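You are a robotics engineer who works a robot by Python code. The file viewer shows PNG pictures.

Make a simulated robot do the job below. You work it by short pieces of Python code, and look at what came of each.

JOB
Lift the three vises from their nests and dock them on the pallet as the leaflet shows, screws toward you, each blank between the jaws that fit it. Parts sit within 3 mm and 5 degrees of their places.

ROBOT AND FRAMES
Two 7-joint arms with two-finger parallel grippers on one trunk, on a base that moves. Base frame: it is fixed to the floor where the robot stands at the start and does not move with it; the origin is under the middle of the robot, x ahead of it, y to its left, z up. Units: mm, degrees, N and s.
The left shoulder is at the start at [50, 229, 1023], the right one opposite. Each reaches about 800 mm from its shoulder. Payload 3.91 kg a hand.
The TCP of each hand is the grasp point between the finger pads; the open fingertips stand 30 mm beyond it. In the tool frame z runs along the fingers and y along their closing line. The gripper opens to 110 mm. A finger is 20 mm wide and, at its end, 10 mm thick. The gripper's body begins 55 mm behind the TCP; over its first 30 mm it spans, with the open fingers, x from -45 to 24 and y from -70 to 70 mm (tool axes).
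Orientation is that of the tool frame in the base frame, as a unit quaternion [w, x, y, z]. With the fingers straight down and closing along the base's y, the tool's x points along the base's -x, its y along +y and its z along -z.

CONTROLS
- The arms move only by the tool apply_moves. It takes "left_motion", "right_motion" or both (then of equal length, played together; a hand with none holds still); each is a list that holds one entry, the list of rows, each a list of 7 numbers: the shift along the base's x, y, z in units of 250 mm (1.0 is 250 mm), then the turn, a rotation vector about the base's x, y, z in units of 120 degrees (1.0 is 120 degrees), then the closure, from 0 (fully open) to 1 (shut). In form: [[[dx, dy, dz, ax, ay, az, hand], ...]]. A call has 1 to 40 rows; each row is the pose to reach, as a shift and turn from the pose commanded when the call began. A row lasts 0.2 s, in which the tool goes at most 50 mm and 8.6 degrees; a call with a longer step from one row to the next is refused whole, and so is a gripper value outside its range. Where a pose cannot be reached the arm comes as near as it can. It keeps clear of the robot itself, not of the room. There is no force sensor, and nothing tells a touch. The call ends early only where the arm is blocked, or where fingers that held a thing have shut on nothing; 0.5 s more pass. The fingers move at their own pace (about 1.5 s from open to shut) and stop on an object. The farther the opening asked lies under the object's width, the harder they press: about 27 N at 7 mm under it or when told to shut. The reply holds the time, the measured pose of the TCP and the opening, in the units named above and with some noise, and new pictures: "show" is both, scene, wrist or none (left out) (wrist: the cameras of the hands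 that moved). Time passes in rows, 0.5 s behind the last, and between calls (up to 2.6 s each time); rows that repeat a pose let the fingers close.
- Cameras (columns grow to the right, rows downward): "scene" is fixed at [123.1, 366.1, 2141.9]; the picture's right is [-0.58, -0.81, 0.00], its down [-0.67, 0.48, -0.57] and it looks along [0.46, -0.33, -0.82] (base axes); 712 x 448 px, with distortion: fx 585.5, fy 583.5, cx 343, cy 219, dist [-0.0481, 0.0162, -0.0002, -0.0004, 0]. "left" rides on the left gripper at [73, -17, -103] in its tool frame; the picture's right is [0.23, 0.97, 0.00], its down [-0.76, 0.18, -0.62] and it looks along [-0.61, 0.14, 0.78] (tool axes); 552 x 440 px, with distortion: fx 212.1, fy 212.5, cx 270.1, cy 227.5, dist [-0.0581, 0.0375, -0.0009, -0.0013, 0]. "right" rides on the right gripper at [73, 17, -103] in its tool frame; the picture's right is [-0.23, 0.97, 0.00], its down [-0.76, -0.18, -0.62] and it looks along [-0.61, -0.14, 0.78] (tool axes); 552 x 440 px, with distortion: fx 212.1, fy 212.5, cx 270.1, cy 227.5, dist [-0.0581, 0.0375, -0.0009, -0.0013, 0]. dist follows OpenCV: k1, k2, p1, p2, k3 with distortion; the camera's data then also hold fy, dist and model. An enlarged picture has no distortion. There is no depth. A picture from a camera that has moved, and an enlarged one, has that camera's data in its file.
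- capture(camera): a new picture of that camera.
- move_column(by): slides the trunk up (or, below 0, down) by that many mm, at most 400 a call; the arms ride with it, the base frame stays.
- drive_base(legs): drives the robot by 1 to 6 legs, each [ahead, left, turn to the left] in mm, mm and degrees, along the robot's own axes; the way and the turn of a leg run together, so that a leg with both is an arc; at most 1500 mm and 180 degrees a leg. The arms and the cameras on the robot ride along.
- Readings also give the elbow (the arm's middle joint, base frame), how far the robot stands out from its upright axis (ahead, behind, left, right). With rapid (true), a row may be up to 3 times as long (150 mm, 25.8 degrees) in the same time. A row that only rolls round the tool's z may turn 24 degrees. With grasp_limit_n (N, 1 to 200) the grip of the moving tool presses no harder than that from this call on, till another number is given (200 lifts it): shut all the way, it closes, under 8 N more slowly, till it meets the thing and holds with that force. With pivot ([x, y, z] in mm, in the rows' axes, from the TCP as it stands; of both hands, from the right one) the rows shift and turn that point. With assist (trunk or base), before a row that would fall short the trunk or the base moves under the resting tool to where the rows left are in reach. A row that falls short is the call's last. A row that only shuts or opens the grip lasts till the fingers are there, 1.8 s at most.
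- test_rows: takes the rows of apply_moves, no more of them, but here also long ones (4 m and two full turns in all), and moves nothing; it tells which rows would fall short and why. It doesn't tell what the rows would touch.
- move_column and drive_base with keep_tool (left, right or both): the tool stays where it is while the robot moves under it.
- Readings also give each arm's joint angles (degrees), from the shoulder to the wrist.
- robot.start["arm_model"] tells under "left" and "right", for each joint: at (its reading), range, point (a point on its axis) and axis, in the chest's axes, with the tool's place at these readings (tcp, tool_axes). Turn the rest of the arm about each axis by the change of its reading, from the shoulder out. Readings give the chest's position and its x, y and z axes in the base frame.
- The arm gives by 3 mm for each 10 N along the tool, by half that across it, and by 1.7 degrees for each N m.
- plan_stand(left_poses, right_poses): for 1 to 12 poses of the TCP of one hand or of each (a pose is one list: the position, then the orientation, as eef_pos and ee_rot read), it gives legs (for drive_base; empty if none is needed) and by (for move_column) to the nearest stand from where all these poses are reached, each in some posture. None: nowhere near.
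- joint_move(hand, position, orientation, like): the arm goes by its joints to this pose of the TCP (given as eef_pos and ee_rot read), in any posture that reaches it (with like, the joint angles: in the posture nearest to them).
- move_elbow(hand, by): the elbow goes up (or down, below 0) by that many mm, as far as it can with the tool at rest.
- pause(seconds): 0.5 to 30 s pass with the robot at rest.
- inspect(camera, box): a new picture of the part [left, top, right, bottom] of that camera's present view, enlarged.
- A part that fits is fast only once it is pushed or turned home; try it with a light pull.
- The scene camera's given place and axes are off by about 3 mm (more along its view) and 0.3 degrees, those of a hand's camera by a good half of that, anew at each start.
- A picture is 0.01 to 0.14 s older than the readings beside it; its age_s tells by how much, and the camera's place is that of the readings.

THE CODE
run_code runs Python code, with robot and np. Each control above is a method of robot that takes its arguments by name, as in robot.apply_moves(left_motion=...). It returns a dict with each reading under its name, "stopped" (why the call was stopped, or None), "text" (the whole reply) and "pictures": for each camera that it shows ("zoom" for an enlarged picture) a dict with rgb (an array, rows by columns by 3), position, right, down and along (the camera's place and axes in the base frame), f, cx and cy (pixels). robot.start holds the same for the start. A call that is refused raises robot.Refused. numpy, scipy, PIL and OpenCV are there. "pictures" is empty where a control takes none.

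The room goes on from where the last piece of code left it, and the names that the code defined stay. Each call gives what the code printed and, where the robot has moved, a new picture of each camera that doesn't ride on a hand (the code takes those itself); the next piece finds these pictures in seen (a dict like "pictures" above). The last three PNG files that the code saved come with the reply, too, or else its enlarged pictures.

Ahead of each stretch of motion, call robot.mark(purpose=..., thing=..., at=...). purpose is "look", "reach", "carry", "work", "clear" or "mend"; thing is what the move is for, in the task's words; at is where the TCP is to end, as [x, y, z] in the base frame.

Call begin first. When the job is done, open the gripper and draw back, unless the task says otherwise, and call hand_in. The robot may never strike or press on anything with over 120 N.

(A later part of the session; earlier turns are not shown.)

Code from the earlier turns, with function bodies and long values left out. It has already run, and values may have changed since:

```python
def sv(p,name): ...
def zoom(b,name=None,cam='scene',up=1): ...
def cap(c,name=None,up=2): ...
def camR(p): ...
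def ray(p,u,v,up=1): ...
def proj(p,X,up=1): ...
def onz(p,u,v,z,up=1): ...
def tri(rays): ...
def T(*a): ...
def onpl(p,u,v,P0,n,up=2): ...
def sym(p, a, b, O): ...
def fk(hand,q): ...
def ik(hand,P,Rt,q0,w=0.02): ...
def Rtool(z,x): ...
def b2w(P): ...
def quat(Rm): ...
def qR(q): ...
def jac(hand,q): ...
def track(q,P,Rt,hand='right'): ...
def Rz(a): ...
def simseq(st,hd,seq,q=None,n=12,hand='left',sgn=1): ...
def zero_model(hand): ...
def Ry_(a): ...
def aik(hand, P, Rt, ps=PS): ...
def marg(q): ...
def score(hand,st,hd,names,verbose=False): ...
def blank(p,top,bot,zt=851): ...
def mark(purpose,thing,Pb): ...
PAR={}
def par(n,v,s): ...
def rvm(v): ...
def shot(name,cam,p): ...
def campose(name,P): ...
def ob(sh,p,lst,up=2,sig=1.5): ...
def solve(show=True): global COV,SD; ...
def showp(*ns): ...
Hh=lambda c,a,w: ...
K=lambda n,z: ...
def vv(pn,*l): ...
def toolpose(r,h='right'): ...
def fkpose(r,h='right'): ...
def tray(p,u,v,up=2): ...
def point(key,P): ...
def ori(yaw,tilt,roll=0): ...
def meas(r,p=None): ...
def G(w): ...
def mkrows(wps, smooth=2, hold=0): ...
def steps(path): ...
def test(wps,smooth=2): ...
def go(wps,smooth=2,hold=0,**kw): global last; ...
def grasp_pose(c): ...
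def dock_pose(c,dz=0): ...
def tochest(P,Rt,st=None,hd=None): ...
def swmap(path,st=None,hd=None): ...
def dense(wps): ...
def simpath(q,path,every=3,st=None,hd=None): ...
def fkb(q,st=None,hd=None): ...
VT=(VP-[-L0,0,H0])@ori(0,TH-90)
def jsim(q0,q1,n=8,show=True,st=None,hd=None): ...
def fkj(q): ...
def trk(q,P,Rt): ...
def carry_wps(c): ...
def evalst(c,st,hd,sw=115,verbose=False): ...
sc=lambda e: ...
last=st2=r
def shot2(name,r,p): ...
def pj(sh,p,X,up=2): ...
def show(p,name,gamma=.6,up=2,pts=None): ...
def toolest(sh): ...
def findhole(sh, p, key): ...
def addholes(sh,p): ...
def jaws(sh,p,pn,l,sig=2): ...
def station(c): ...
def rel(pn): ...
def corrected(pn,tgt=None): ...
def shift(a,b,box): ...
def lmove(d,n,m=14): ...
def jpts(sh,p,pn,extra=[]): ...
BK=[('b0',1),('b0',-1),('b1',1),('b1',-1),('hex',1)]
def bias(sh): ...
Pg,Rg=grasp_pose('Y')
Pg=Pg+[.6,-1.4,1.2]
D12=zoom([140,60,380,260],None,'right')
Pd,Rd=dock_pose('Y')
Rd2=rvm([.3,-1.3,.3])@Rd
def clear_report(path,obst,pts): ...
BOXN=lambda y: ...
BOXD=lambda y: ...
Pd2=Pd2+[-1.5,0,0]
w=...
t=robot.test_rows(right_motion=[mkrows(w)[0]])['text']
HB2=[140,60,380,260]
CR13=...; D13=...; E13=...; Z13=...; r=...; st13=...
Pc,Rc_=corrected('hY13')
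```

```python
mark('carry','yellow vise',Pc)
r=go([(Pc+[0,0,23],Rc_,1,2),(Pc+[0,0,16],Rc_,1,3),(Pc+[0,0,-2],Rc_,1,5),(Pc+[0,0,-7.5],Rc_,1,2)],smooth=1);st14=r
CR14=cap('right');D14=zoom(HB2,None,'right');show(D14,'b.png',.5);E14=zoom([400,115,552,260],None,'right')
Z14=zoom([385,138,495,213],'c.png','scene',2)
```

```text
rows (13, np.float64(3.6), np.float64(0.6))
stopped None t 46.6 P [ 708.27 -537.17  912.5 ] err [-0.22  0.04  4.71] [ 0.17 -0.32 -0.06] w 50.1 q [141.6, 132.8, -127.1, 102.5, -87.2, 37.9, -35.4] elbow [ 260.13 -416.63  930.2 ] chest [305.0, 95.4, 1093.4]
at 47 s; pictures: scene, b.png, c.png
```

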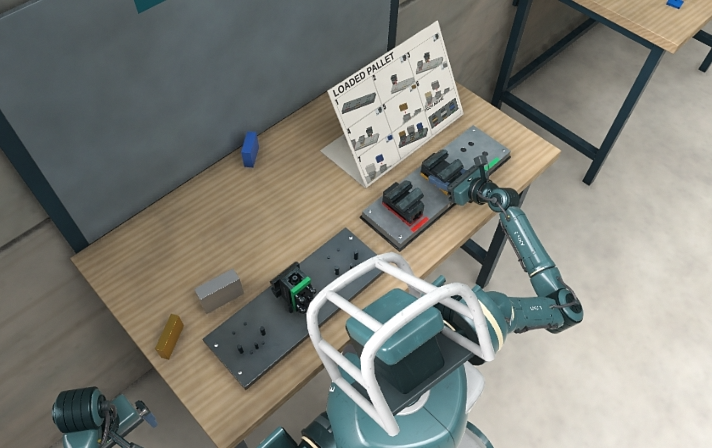

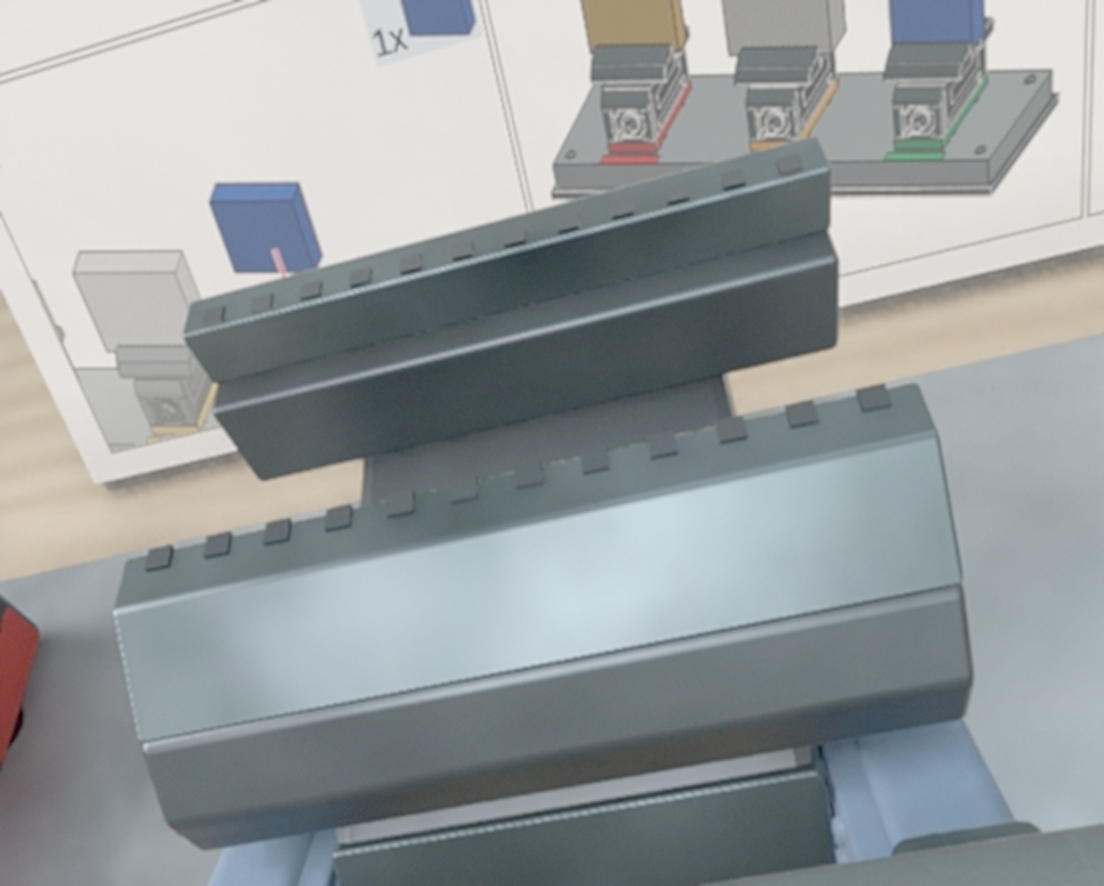

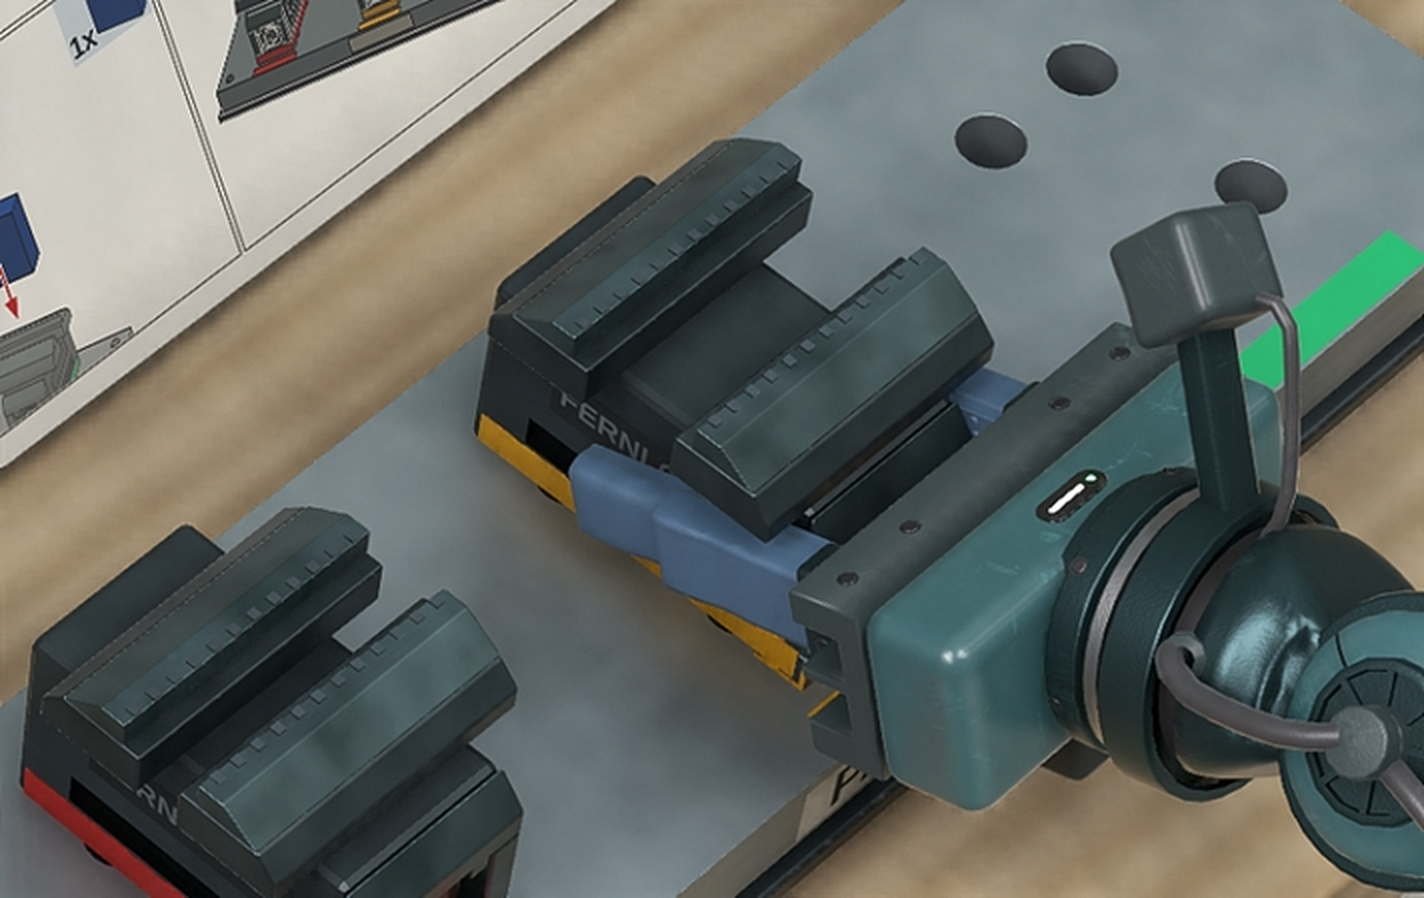

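```python
shot2('R14',st14,CR14);par('hY14',[723,-537,882,0,0,0],10)
jaws('R14',D14,'hY14',[(192,303),(819,136),(184,336),(830,169),(218,384),(829,229),(214,412),(838,257),(128,561),(917,382),(114,613),(938,433),(141,743),(963,583),(201,851),(965,716)])
jaws('S',Z14,'hY14',[(550,318),None,(571,337),(802,158),(571,353),None,(588,370),(813,193),(694,425),(924,246),(717,442),(947,263),(755,490),(979,311),(768,541),(992,358)],sig=2.5)
addholes('R14',E14);solve();d=rel('hY14')
if abs(d[2])<1:
    mark('work','yellow vise',Pc)
    r=go([(Pc+[0,0,2.5],Rc_,1,3)],smooth=0);Z15=zoom([385,138,495,213],'c.png','scene',2);print('pulled',shift(Z14,Z15,(260,80,460,240)))
```

```text
holes 3
rms 0.58
  out S ('v', 'hR7', 'j0', 1, -1) [ 3.02 -0.94]
  out S ('v', 'hR7', 'j1', 1, -1) [ 3.1  -1.34]
  out S ('v', 'hR10', 'j0', 1, -1) [ 3.42 -0.8 ]
rel hY14 [-0.51  0.25 -0.08  0.01  0.13  0.02]
rows (3, np.float64(3.3), np.float64(0.0))
stopped None t 47.5 P [ 708.16 -537.25  912.7 ] err [-0.33 -0.05 -5.09] [ 0.16 -0.09 -0.23] w 50.1 q [141.2, 132.8, -126.7, 102.9, -87.2, 38.0, -35.1] elbow [ 257.51 -415.16  931.9 ] chest [305.8, 93.1, 1093.3]
pulled [0.22 0.03 0.99]
at 48 s; pictures: scene, c.png
```

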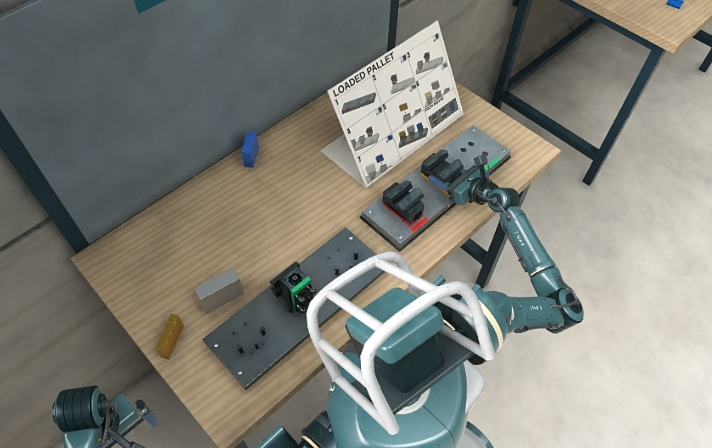

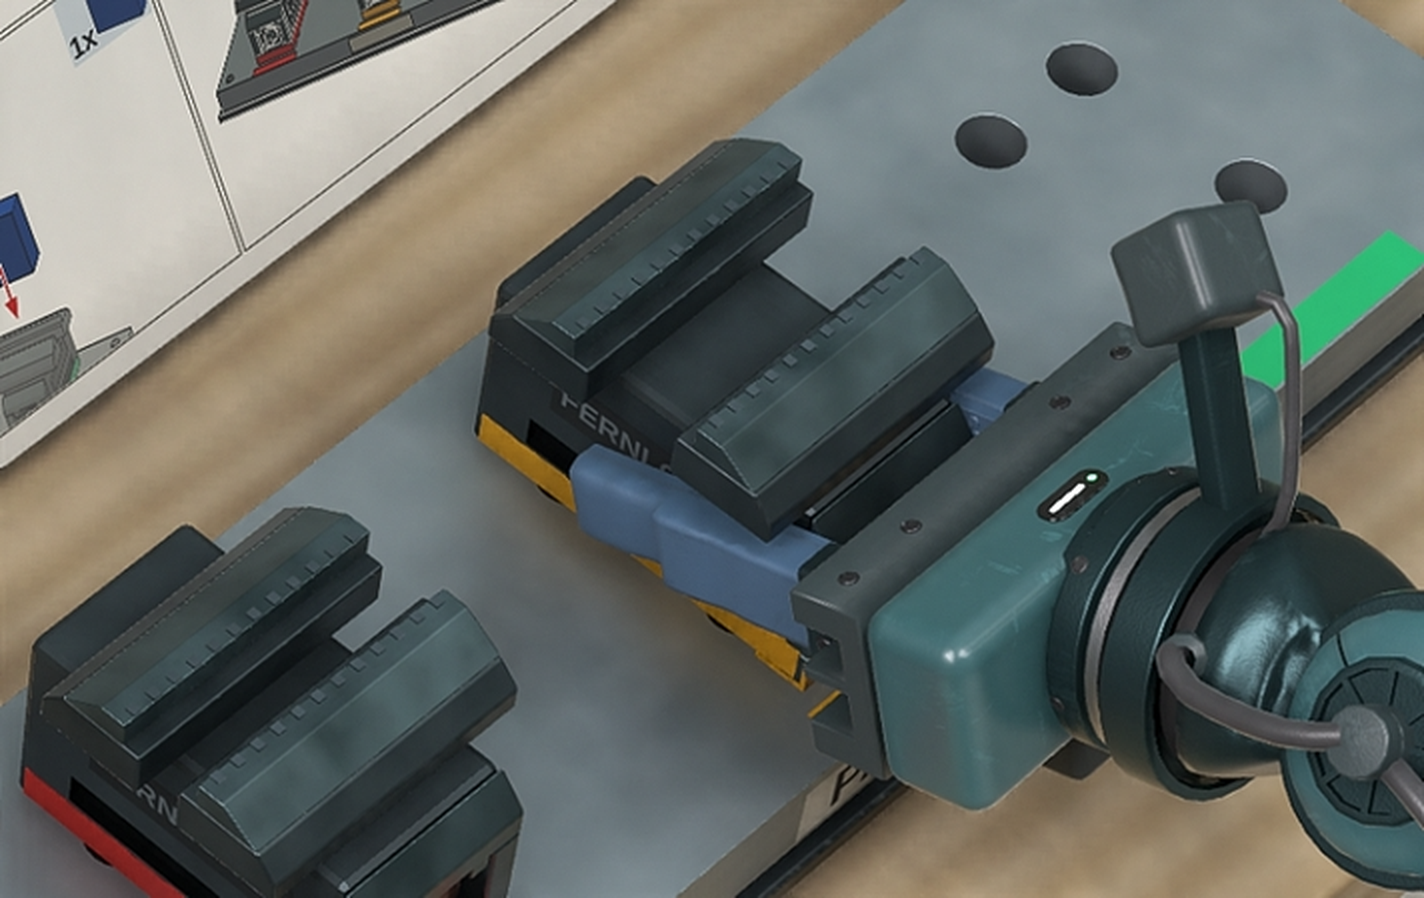

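```python
mark('clear','yellow vise',Pc+[-12,0,88])
r=go([(Pc+[0,0,-2.5],Rc_,1,1),(None,None,G(98),1)],smooth=0)
PAR['nG'][:3]=(PAR['nR'][:3]+PAR['nY'][:3])/2
PgG,Rg=grasp_pose('G');PpreG=PgG-85*Rg[:,2];print(PgG)
wr=[(Pc+[-12,0,92],Rc_,G(98),3),([735,-420,1040],ori(0,-32),G(98),5),([748,-200,1040],ori(0,8),G(98),6),(PpreG+[0,-30,16],Rg,G(98),4),(PpreG,Rg,G(98),2)]
FT=np.array([[x,y,z] for x in(-10,10) for y in(-65,65) for z in(30,-55)],float)
rows,path=mkrows(wr);print([(round(P[1]),round((FT@R_.T+P)[:,2].min())) for P,R_,_ in path])
t=robot.test_rows(right_motion=[rows])['text'];print(t)
if t.startswith('every'):
    mark('reach','green vise',PgG)
    r=go(wr);st16=r
    CR16=cap('right');shot2('R16',st16,CR16)
    C5=zoom([180,60,340,230],None,'right');pp=jpts('R16',C5,'nG',BK);print(pp.round(0).tolist());show(C5,'a.png',.5)
    Z16=zoom([385,138,495,213],'c.png','scene',2);print(shift(Z14,Z16,(260,80,460,240)))
```

```text
rows (2, np.float64(5.0), np.float64(0.0))
stopped None t 48.6 P [ 707.83 -536.7   913.  ] err [-0.66  0.5   0.21] [-0.13  0.02 -0.01] w 98.1 q [140.8, 132.4, -127.0, 102.8, -87.1, 37.5, -35.1] elbow [ 258.37 -419.92  932.7 ] chest [304.2, 96.5, 1094.2]
[720.2  -17.73 933.75]
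[(-537, 901), (-537, 924), (-537, 956), (-531, 980), (-514, 991), (-490, 995), (-467, 999), (-443, 1004), (-416, 1008), (-383, 1009), (-347, 1008), (-310, 1009), (-273, 1009), (-237, 1010), (-200, 1008), (-162, 1006), (-124, 1002), (-86, 999), (-54, 995), (-33, 988), (-22, 983), (-18, 980)]
every row is in reach
rows (22, np.float64(38.2), np.float64(7.5))
stopped None t 53.5 P [ 753.43  -17.06 1012.6 ] err [0.02 0.59 0.61] [-0.01  0.14 -0.01] w 98.1 q [111.1, 20.5, -104.5, 79.7, -50.0, 99.6, 58.3] elbow [ 650.71 -258.39 1198.  ] chest [304.2, 96.4, 1094.3]
[[293.0, 221.0], [772.0, 91.0], [291.0, 247.0], [780.0, 115.0], [311.0, 287.0], [782.0, 163.0], [312.0, 308.0], [787.0, 185.0], [281.0, 364.0], [815.0, 228.0], [279.0, 394.0], [824.0, 257.0], [298.0, 484.0], [839.0, 355.0], [331.0, 574.0], [849.0, 458.0], [521.0, 825.0], [794.0, 774.0], [506.0, 797.0], [791.0, 743.0], [634.0, 751.0]]
[0.44 0.23 0.96]
at 53 s; pictures: scene, a.png, c.png
```

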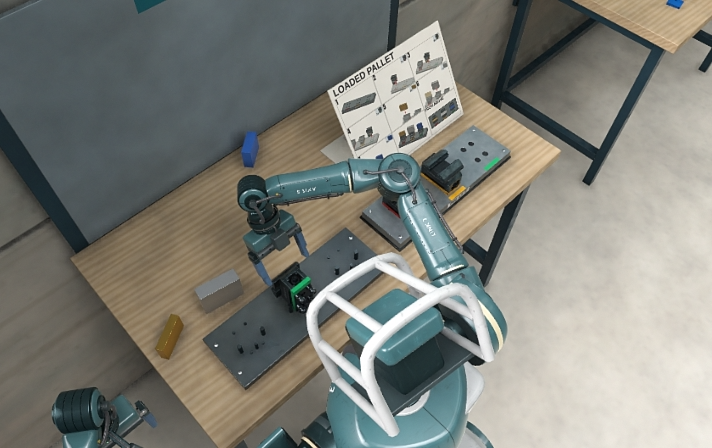

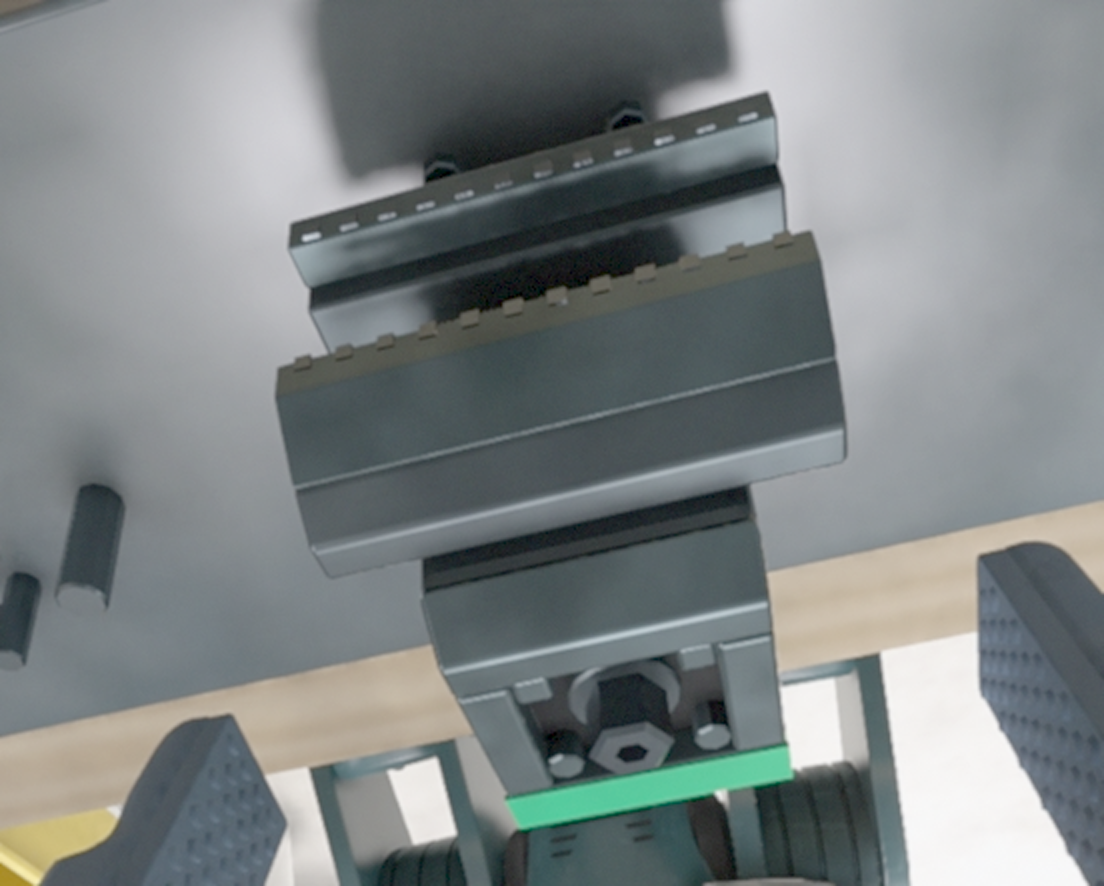

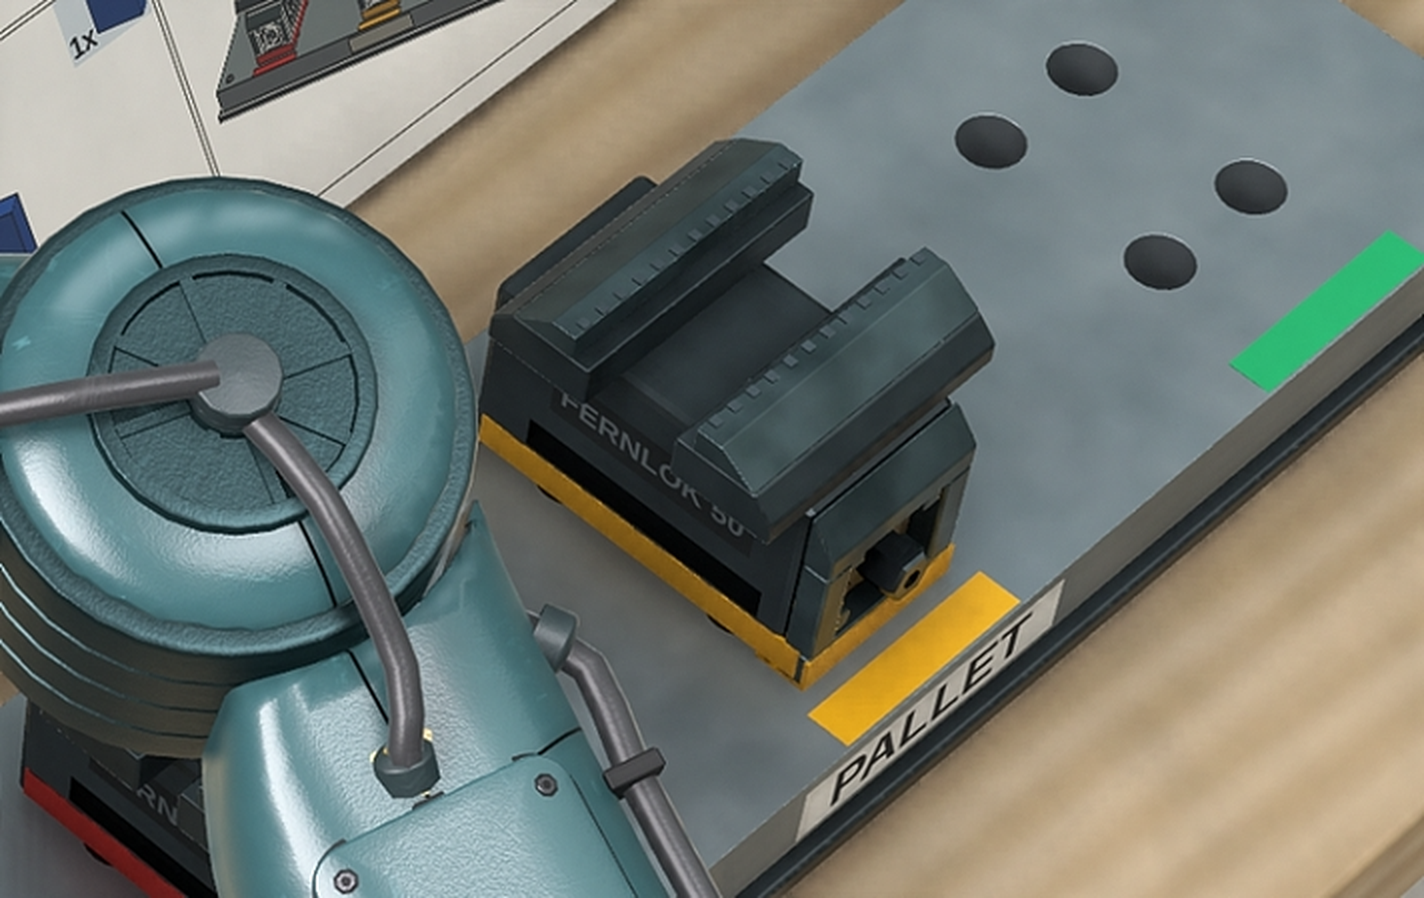

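```python
jaws('R16',C5,'nG',[(291,223),(769,91),(288,249),(777,116),(309,290),(778,164),(308,311),(784,186),(278,367),(811,230),(275,397),(820,260),(294,488),(836,358),(329,578),(846,460)])
ob('R16',C5,vv('nG',(('b0',1),520,829),(('b0',-1),792,778),(('b1',1),504,801),(('b1',-1),788,746),(('hex',1),632,754)))
solve();showp('nG','g');b=bias('R16')
Pg,Rg=grasp_pose('G');Pg=Pg-.5*b+[0,0,1];mark('reach','green vise',Pg)
r=go([(Pg-15*Rg[:,2],Rg,G(86),3),(Pg,Rg,G(76),2),(Pg,Rg,G(72),1),(Pg,Rg,1,1)],smooth=1);st17=r
D17=zoom(HB2,None,'right');show(D17,'b.png',.5)
Pd,Rd=dock_pose('G');Rd2=rvm([0,-2,.3])@Rd;Pd2=Pd+[-.7,0,4.5]
w=[(Pg+[0,0,12],Rg,1,2),(Pg+[0,0,52],Rg,1,2),([728,-110,1030],ori(0,20),1,3),([740,-290,1060],ori(0,0),1,5),([735,-480,1062],ori(0,-28),1,5),([720,-655,1048],ori(0,-55),1,5),(Pd2+[0,0,80],Rd2,1,3),(Pd2+[0,0,42],Rd2,1,2),(Pd2+[0,0,29],Rd2,1,2)]
clear_report(mkrows(w)[1],[BOXD(-537.5),BOXD(-387.5)],VT)
print([(round(P[1]-Pg[1]),round((VT@R_.T+P)[:,2].min())) for P,R_,_ in mkrows(w)[1]][:12])
test(w+[(Pd2+[0,0,-8],Rd2,1,2)]);q=simpath(last['right_joint angles'],mkrows(w)[1],6)
```

```text
rms 0.58
  out S ('v', 'hR7', 'j0', 1, -1) [ 3.05 -0.96]
  out S ('v', 'hR7', 'j1', 1, -1) [ 3.13 -1.36]
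  out S ('v', 'hR10', 'j0', 1, -1) [ 3.43 -0.84]
nG [691.88 -17.52 921.29  -0.09   0.07  -0.03] +- [0.4  0.35 0.61 0.09 0.11 0.1 ]
g [10.91 17.98 14.24] +- [0.05 0.07 0.13]
bias [0.12 0.31 1.  ] [-0.04  0.05 -0.04]
rows (8, np.float64(23.1), np.float64(0.0))
stopped None t 55.9 P [719.3  -18.62 936.5 ] err [-0.52 -0.94  1.72] [-0.03 -0.22 -0.01] w 50.0 q [105.4, 24.0, -107.5, 91.8, -55.3, 88.9, 63.0] elbow [ 655.72 -276.95 1164.5 ] chest [304.4, 96.4, 1094.3]
clear [293, 293, 293, 293, 284, 262, 231, 199, 165, 130, 95, 63, 37, 34, 35, 36, 36, 35, 34, 33, 32, 32, 43, 54, 62, 70, 72, 72, 72, 72, 72]
[(0, 873), (0, 878), (0, 888), (0, 904), (-8, 922), (-31, 938), (-62, 952), (-94, 963), (-128, 970), (-164, 975), (-200, 980), (-236, 985)]
(33, np.float64(38.0), np.float64(5.6)) every row is in reach
6 [ 723.  -48. 1001.] [ 112.   29. -105.   92.  -52.   96.   62.] 0.0 elz 1193
12 [ 738. -254. 1054.] [ 124.   61. -105.  101.  -69.  104.   42.] 0.0 elz 1182
18 [ 734. -479. 1061.] [ 130.   93. -103.   97.  -91.   90.    5.] 0.0 elz 1091
24 [ 717. -666. 1030.] [ 136.  106. -111.   69.  -74.   60.  -41.] 0.0 elz 1040
30 [ 710. -687.  945.] [ 147.  113. -129.   62.  -57.   50.  -65.] 0.0 elz 998
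31 [ 710. -687.  943.] [ 148.  113. -129.   61.  -56.   50.  -65.] 0.0 elz 997
at 56 s; pictures: scene, b.png
```

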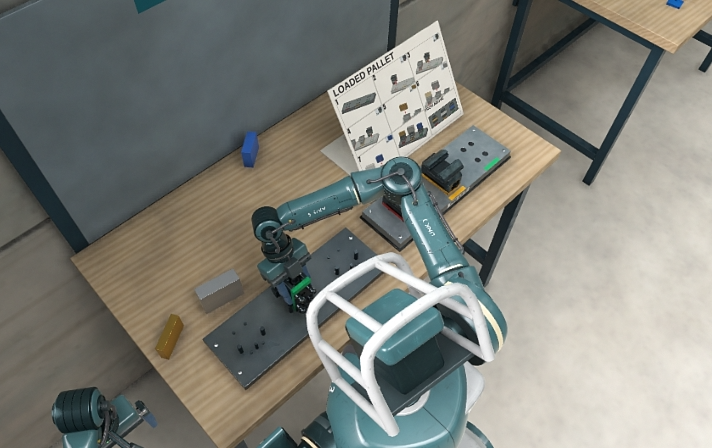

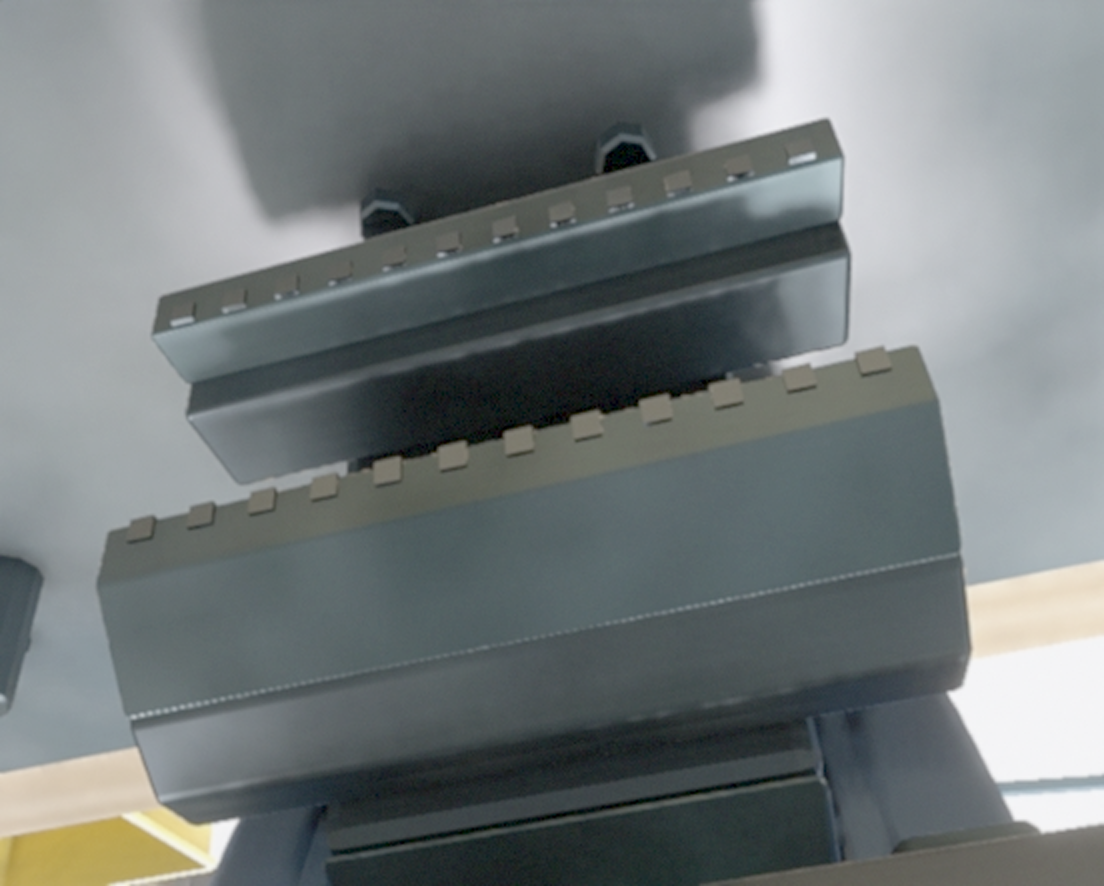

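```python
w[1]=(Pg+[0,0,68],Rg,1,3);w[2]=([728,-110,1035],ori(0,20),1,3)
mark('carry','green vise',Pd2)
r=go(w);st18=r
CR18=cap('right','cr.png');D18=zoom(HB2,None,'right');show(D18,'b.png',.5)
Z18=zoom([420,110,530,185],'c.png','scene',2)
```

```text
rows (32, np.float64(38.0), np.float64(5.6))
stopped None t 63.7 P [ 708.37 -687.29  943.6 ] err [-1.45  0.01  0.74] [-0.02  0.41 -0.04] w 50.0 q [148.6, 113.7, -128.0, 62.4, -59.7, 51.2, -63.2] elbow [ 328.52 -465.33  992.9 ] chest [305.1, 93.5, 1094.0]
at 64 s; pictures: scene, cr.png, b.png, c.png
```

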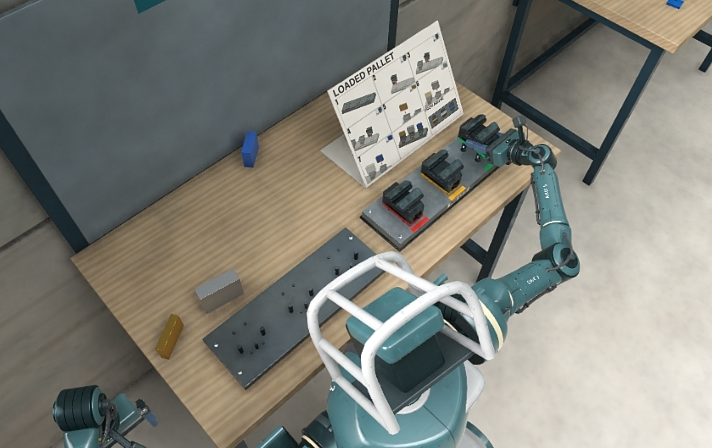

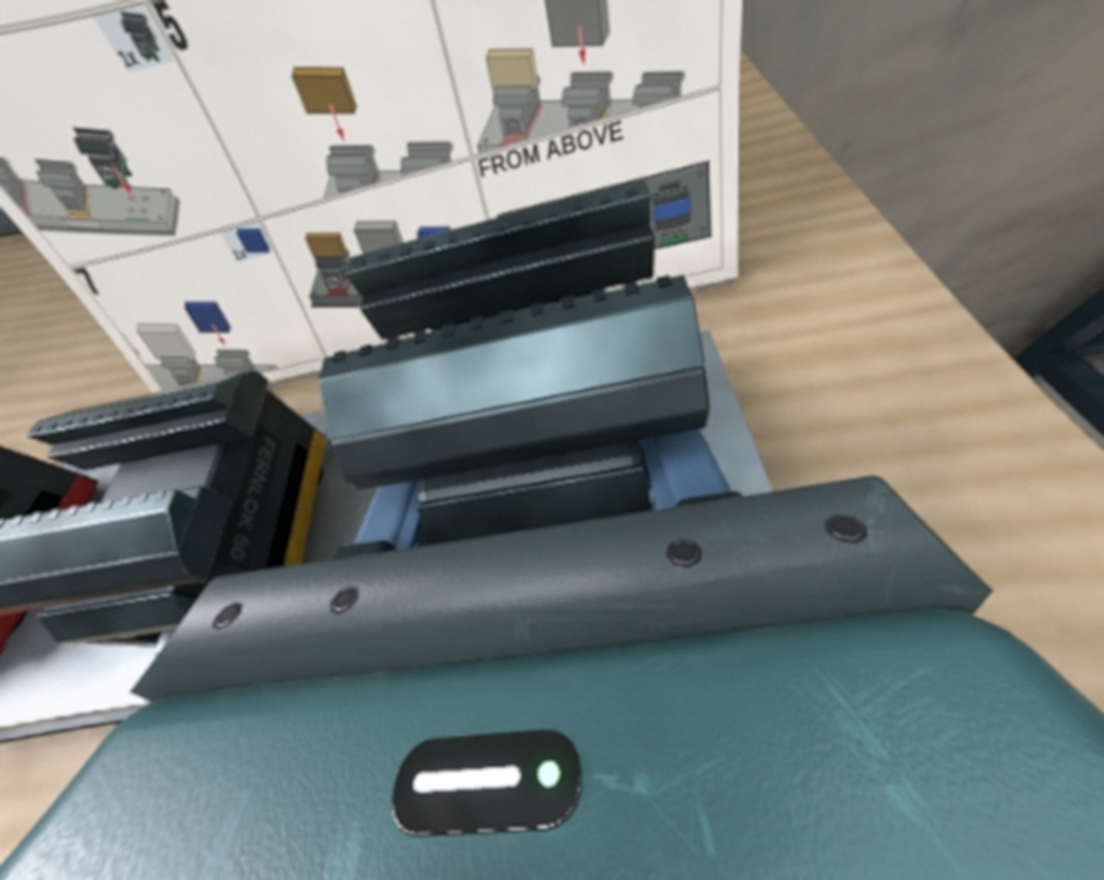

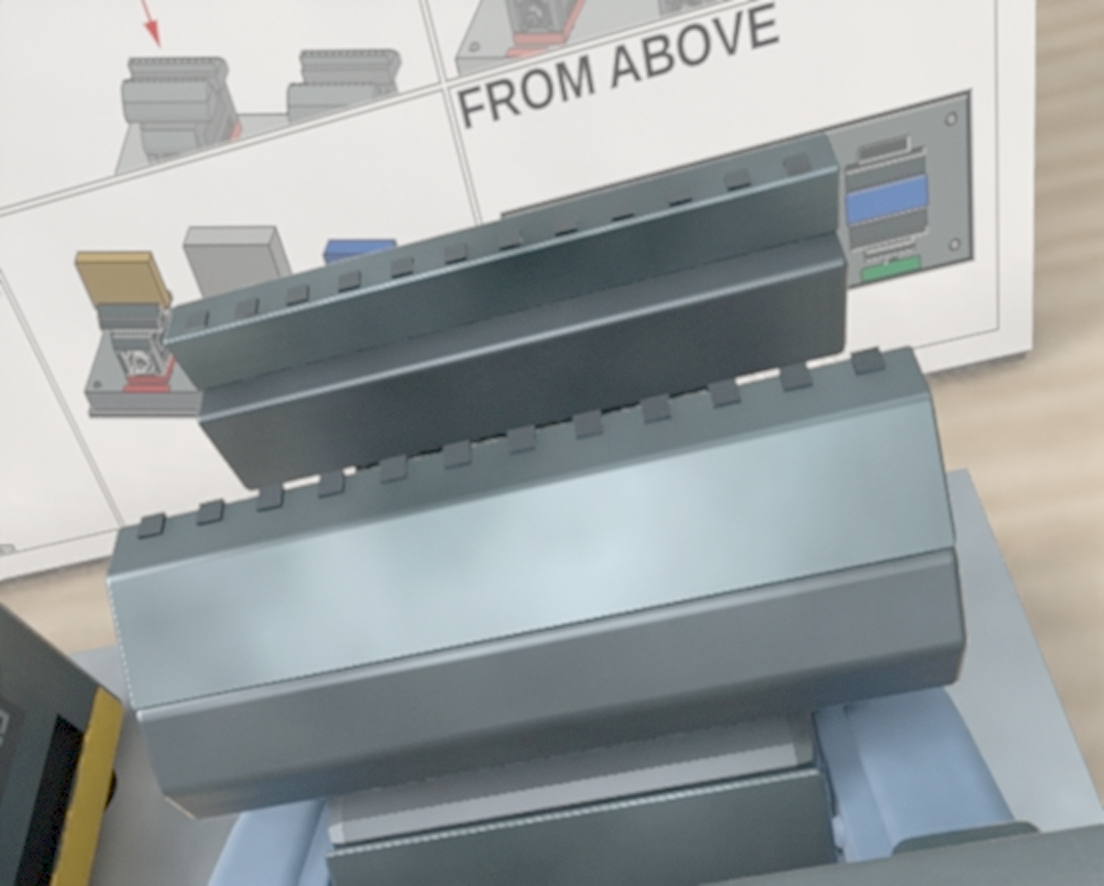

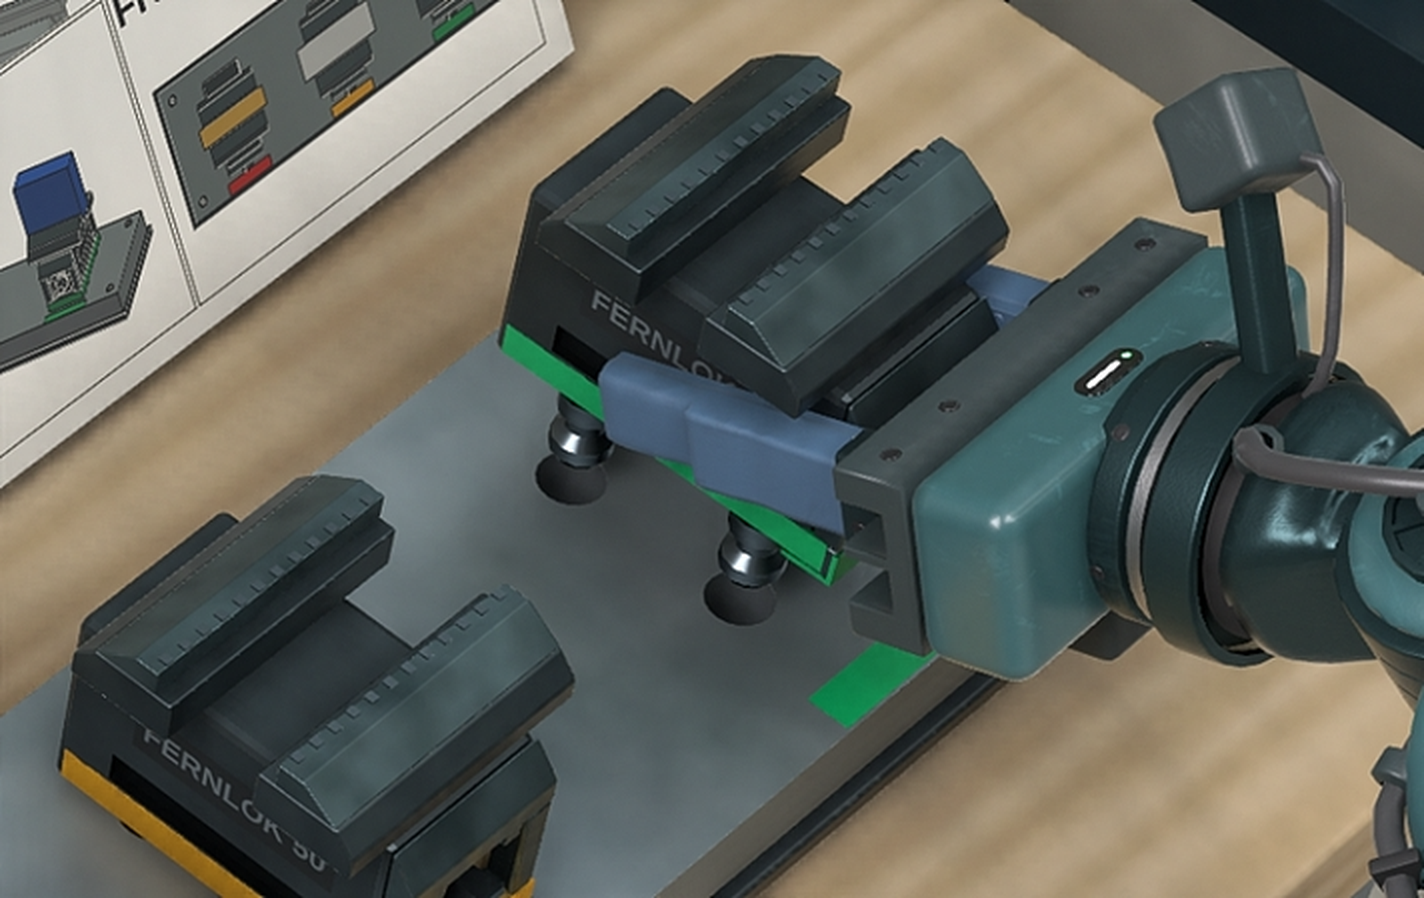

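```python
shot2('R18',st18,CR18);par('hG18',[723,-687,915,0,0,0],10)
jaws('R18',D18,'hG18',[(173,307),(826,131),(164,343),(839,167),(202,393),(838,230),(198,423),(847,261),(121,527),(912,347),(106,579),(932,396),(134,708),(956,545),(194,818),(959,681)])
ob('R18',D18,[(('pf','Y','cf',-1),968,469)])
jaws('S',Z18,'hG18',[(606,223),None,(628,241),(841,73),(627,257),None,(642,274),(851,107),(723,305),(944,137),(746,323),(965,153),(783,368),(996,199),(795,418),(1007,247)],sig=2.5)
solve();rel('hG18');bias('R18');showp('hG18');Pc,Rc_=corrected('hG18');print(Pc,Pd2)
E18=zoom([5,175,175,311],None,'right');print(jpts('R18',E18,'hY14').round(0).tolist());show(E18,'a.png',.5)
```

```text
rms 0.58
  out S ('v', 'hR7', 'j0', 1, -1) [ 3.03 -0.95]
  out S ('v', 'hR7', 'j1', 1, -1) [ 3.11 -1.34]
  out S ('v', 'hR10', 'j0', 1, -1) [ 3.42 -0.84]
rel hG18 [-0.7   0.27 32.71 -0.23  0.27  0.04]
bias [-1.39  0.33  0.34] [-0.03  0.38 -0.06]
hG18 [ 722.89 -686.97  914.12   -0.23    0.27    0.12] +- [0.52 0.49 0.47 0.16 0.21 0.14]
[ 710.39 -687.67  910.08] [ 709.82 -687.3   913.86]
[[98.0, 228.0], [661.0, 99.0], [69.0, 276.0], [643.0, 148.0], [137.0, 307.0], [692.0, 187.0], [122.0, 343.0], [683.0, 224.0], [-118.0, 570.0], [522.0, 448.0], [-160.0, 633.0], [494.0, 514.0], [-130.0, 756.0], [521.0, 649.0], [-15.0, 841.0], [612.0, 746.0]]
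at 64 s; pictures: a.png
```

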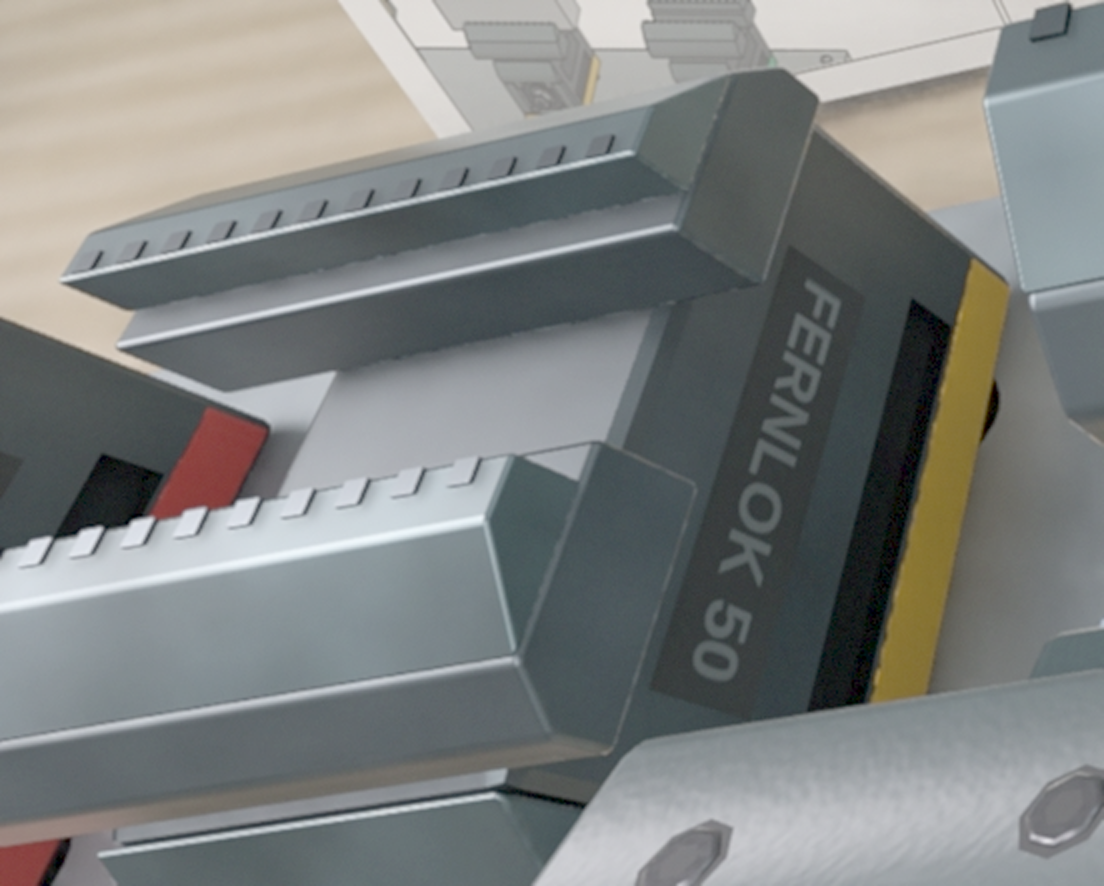

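```python
par('hY16',[723,-537,881.3,0,0,0],[10,10,10,.1,.1,3])
jaws('R18',E18,'hY16',[(91,233),(652,105),(60,282),(636,153),(133,312),(688,193),(116,348),(677,229),None,(514,455),None,(486,520),None,(515,653),None,(609,754)])
jaws('S',Z16,'hY16',[(u+.9,v+.5) if u else None for u,v in [(550,318),(0,0),(571,337),(802,158),(571,353),(0,0),(588,370),(813,193),(694,425),(924,246),(717,442),(947,263),(755,490),(979,311),(768,541),(992,358)]],sig=2.5)
solve();rel('hY16');d=rel('hG18');Pc,Rc_=corrected('hG18');print(Pc)
assert np.abs(d[:2]).max()<1.5
mark('carry','green vise',Pc)
r=go([(Pc+[0,0,25],Rc_,1,2),(Pc+[0,0,17],Rc_,1,3),(Pc+[0,0,0],Rc_,1,5),(Pc+[0,0,-4.5],Rc_,1,2)],smooth=1);st19=r
CR19=cap('right');D19=zoom(HB2,None,'right');show(D19,'b.png',.5)
Z19=zoom([420,110,530,185],'c.png','scene',2)
```

```text
rms 0.59
  out S ('v', 'hR7', 'j0', 1, -1) [ 3.15 -1.01]
  out S ('v', 'hR7', 'j1', 1, -1) [ 3.22 -1.42]
  out S ('v', 'hR10', 'j0', 1, -1) [ 3.54 -0.9 ]
rel hY16 [-0.79  0.49  0.24  0.    0.01 -0.05]
rel hG18 [-0.62  0.26 32.76 -0.18  0.26 -0.03]
[ 710.31 -687.66  910.03]
rows (13, np.float64(3.9), np.float64(0.2))
stopped None t 66.5 P [ 709.58 -687.26  910.9 ] err [-0.72  0.4   5.37] [-0.11 -0.48 -0.1 ] w 50.0 q [153.1, 115.7, -134.1, 59.6, -56.3, 49.7, -69.4] elbow [ 331.94 -458.84  979.  ] chest [305.3, 93.9, 1093.8]
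at 67 s; pictures: scene, b.png, c.png
```

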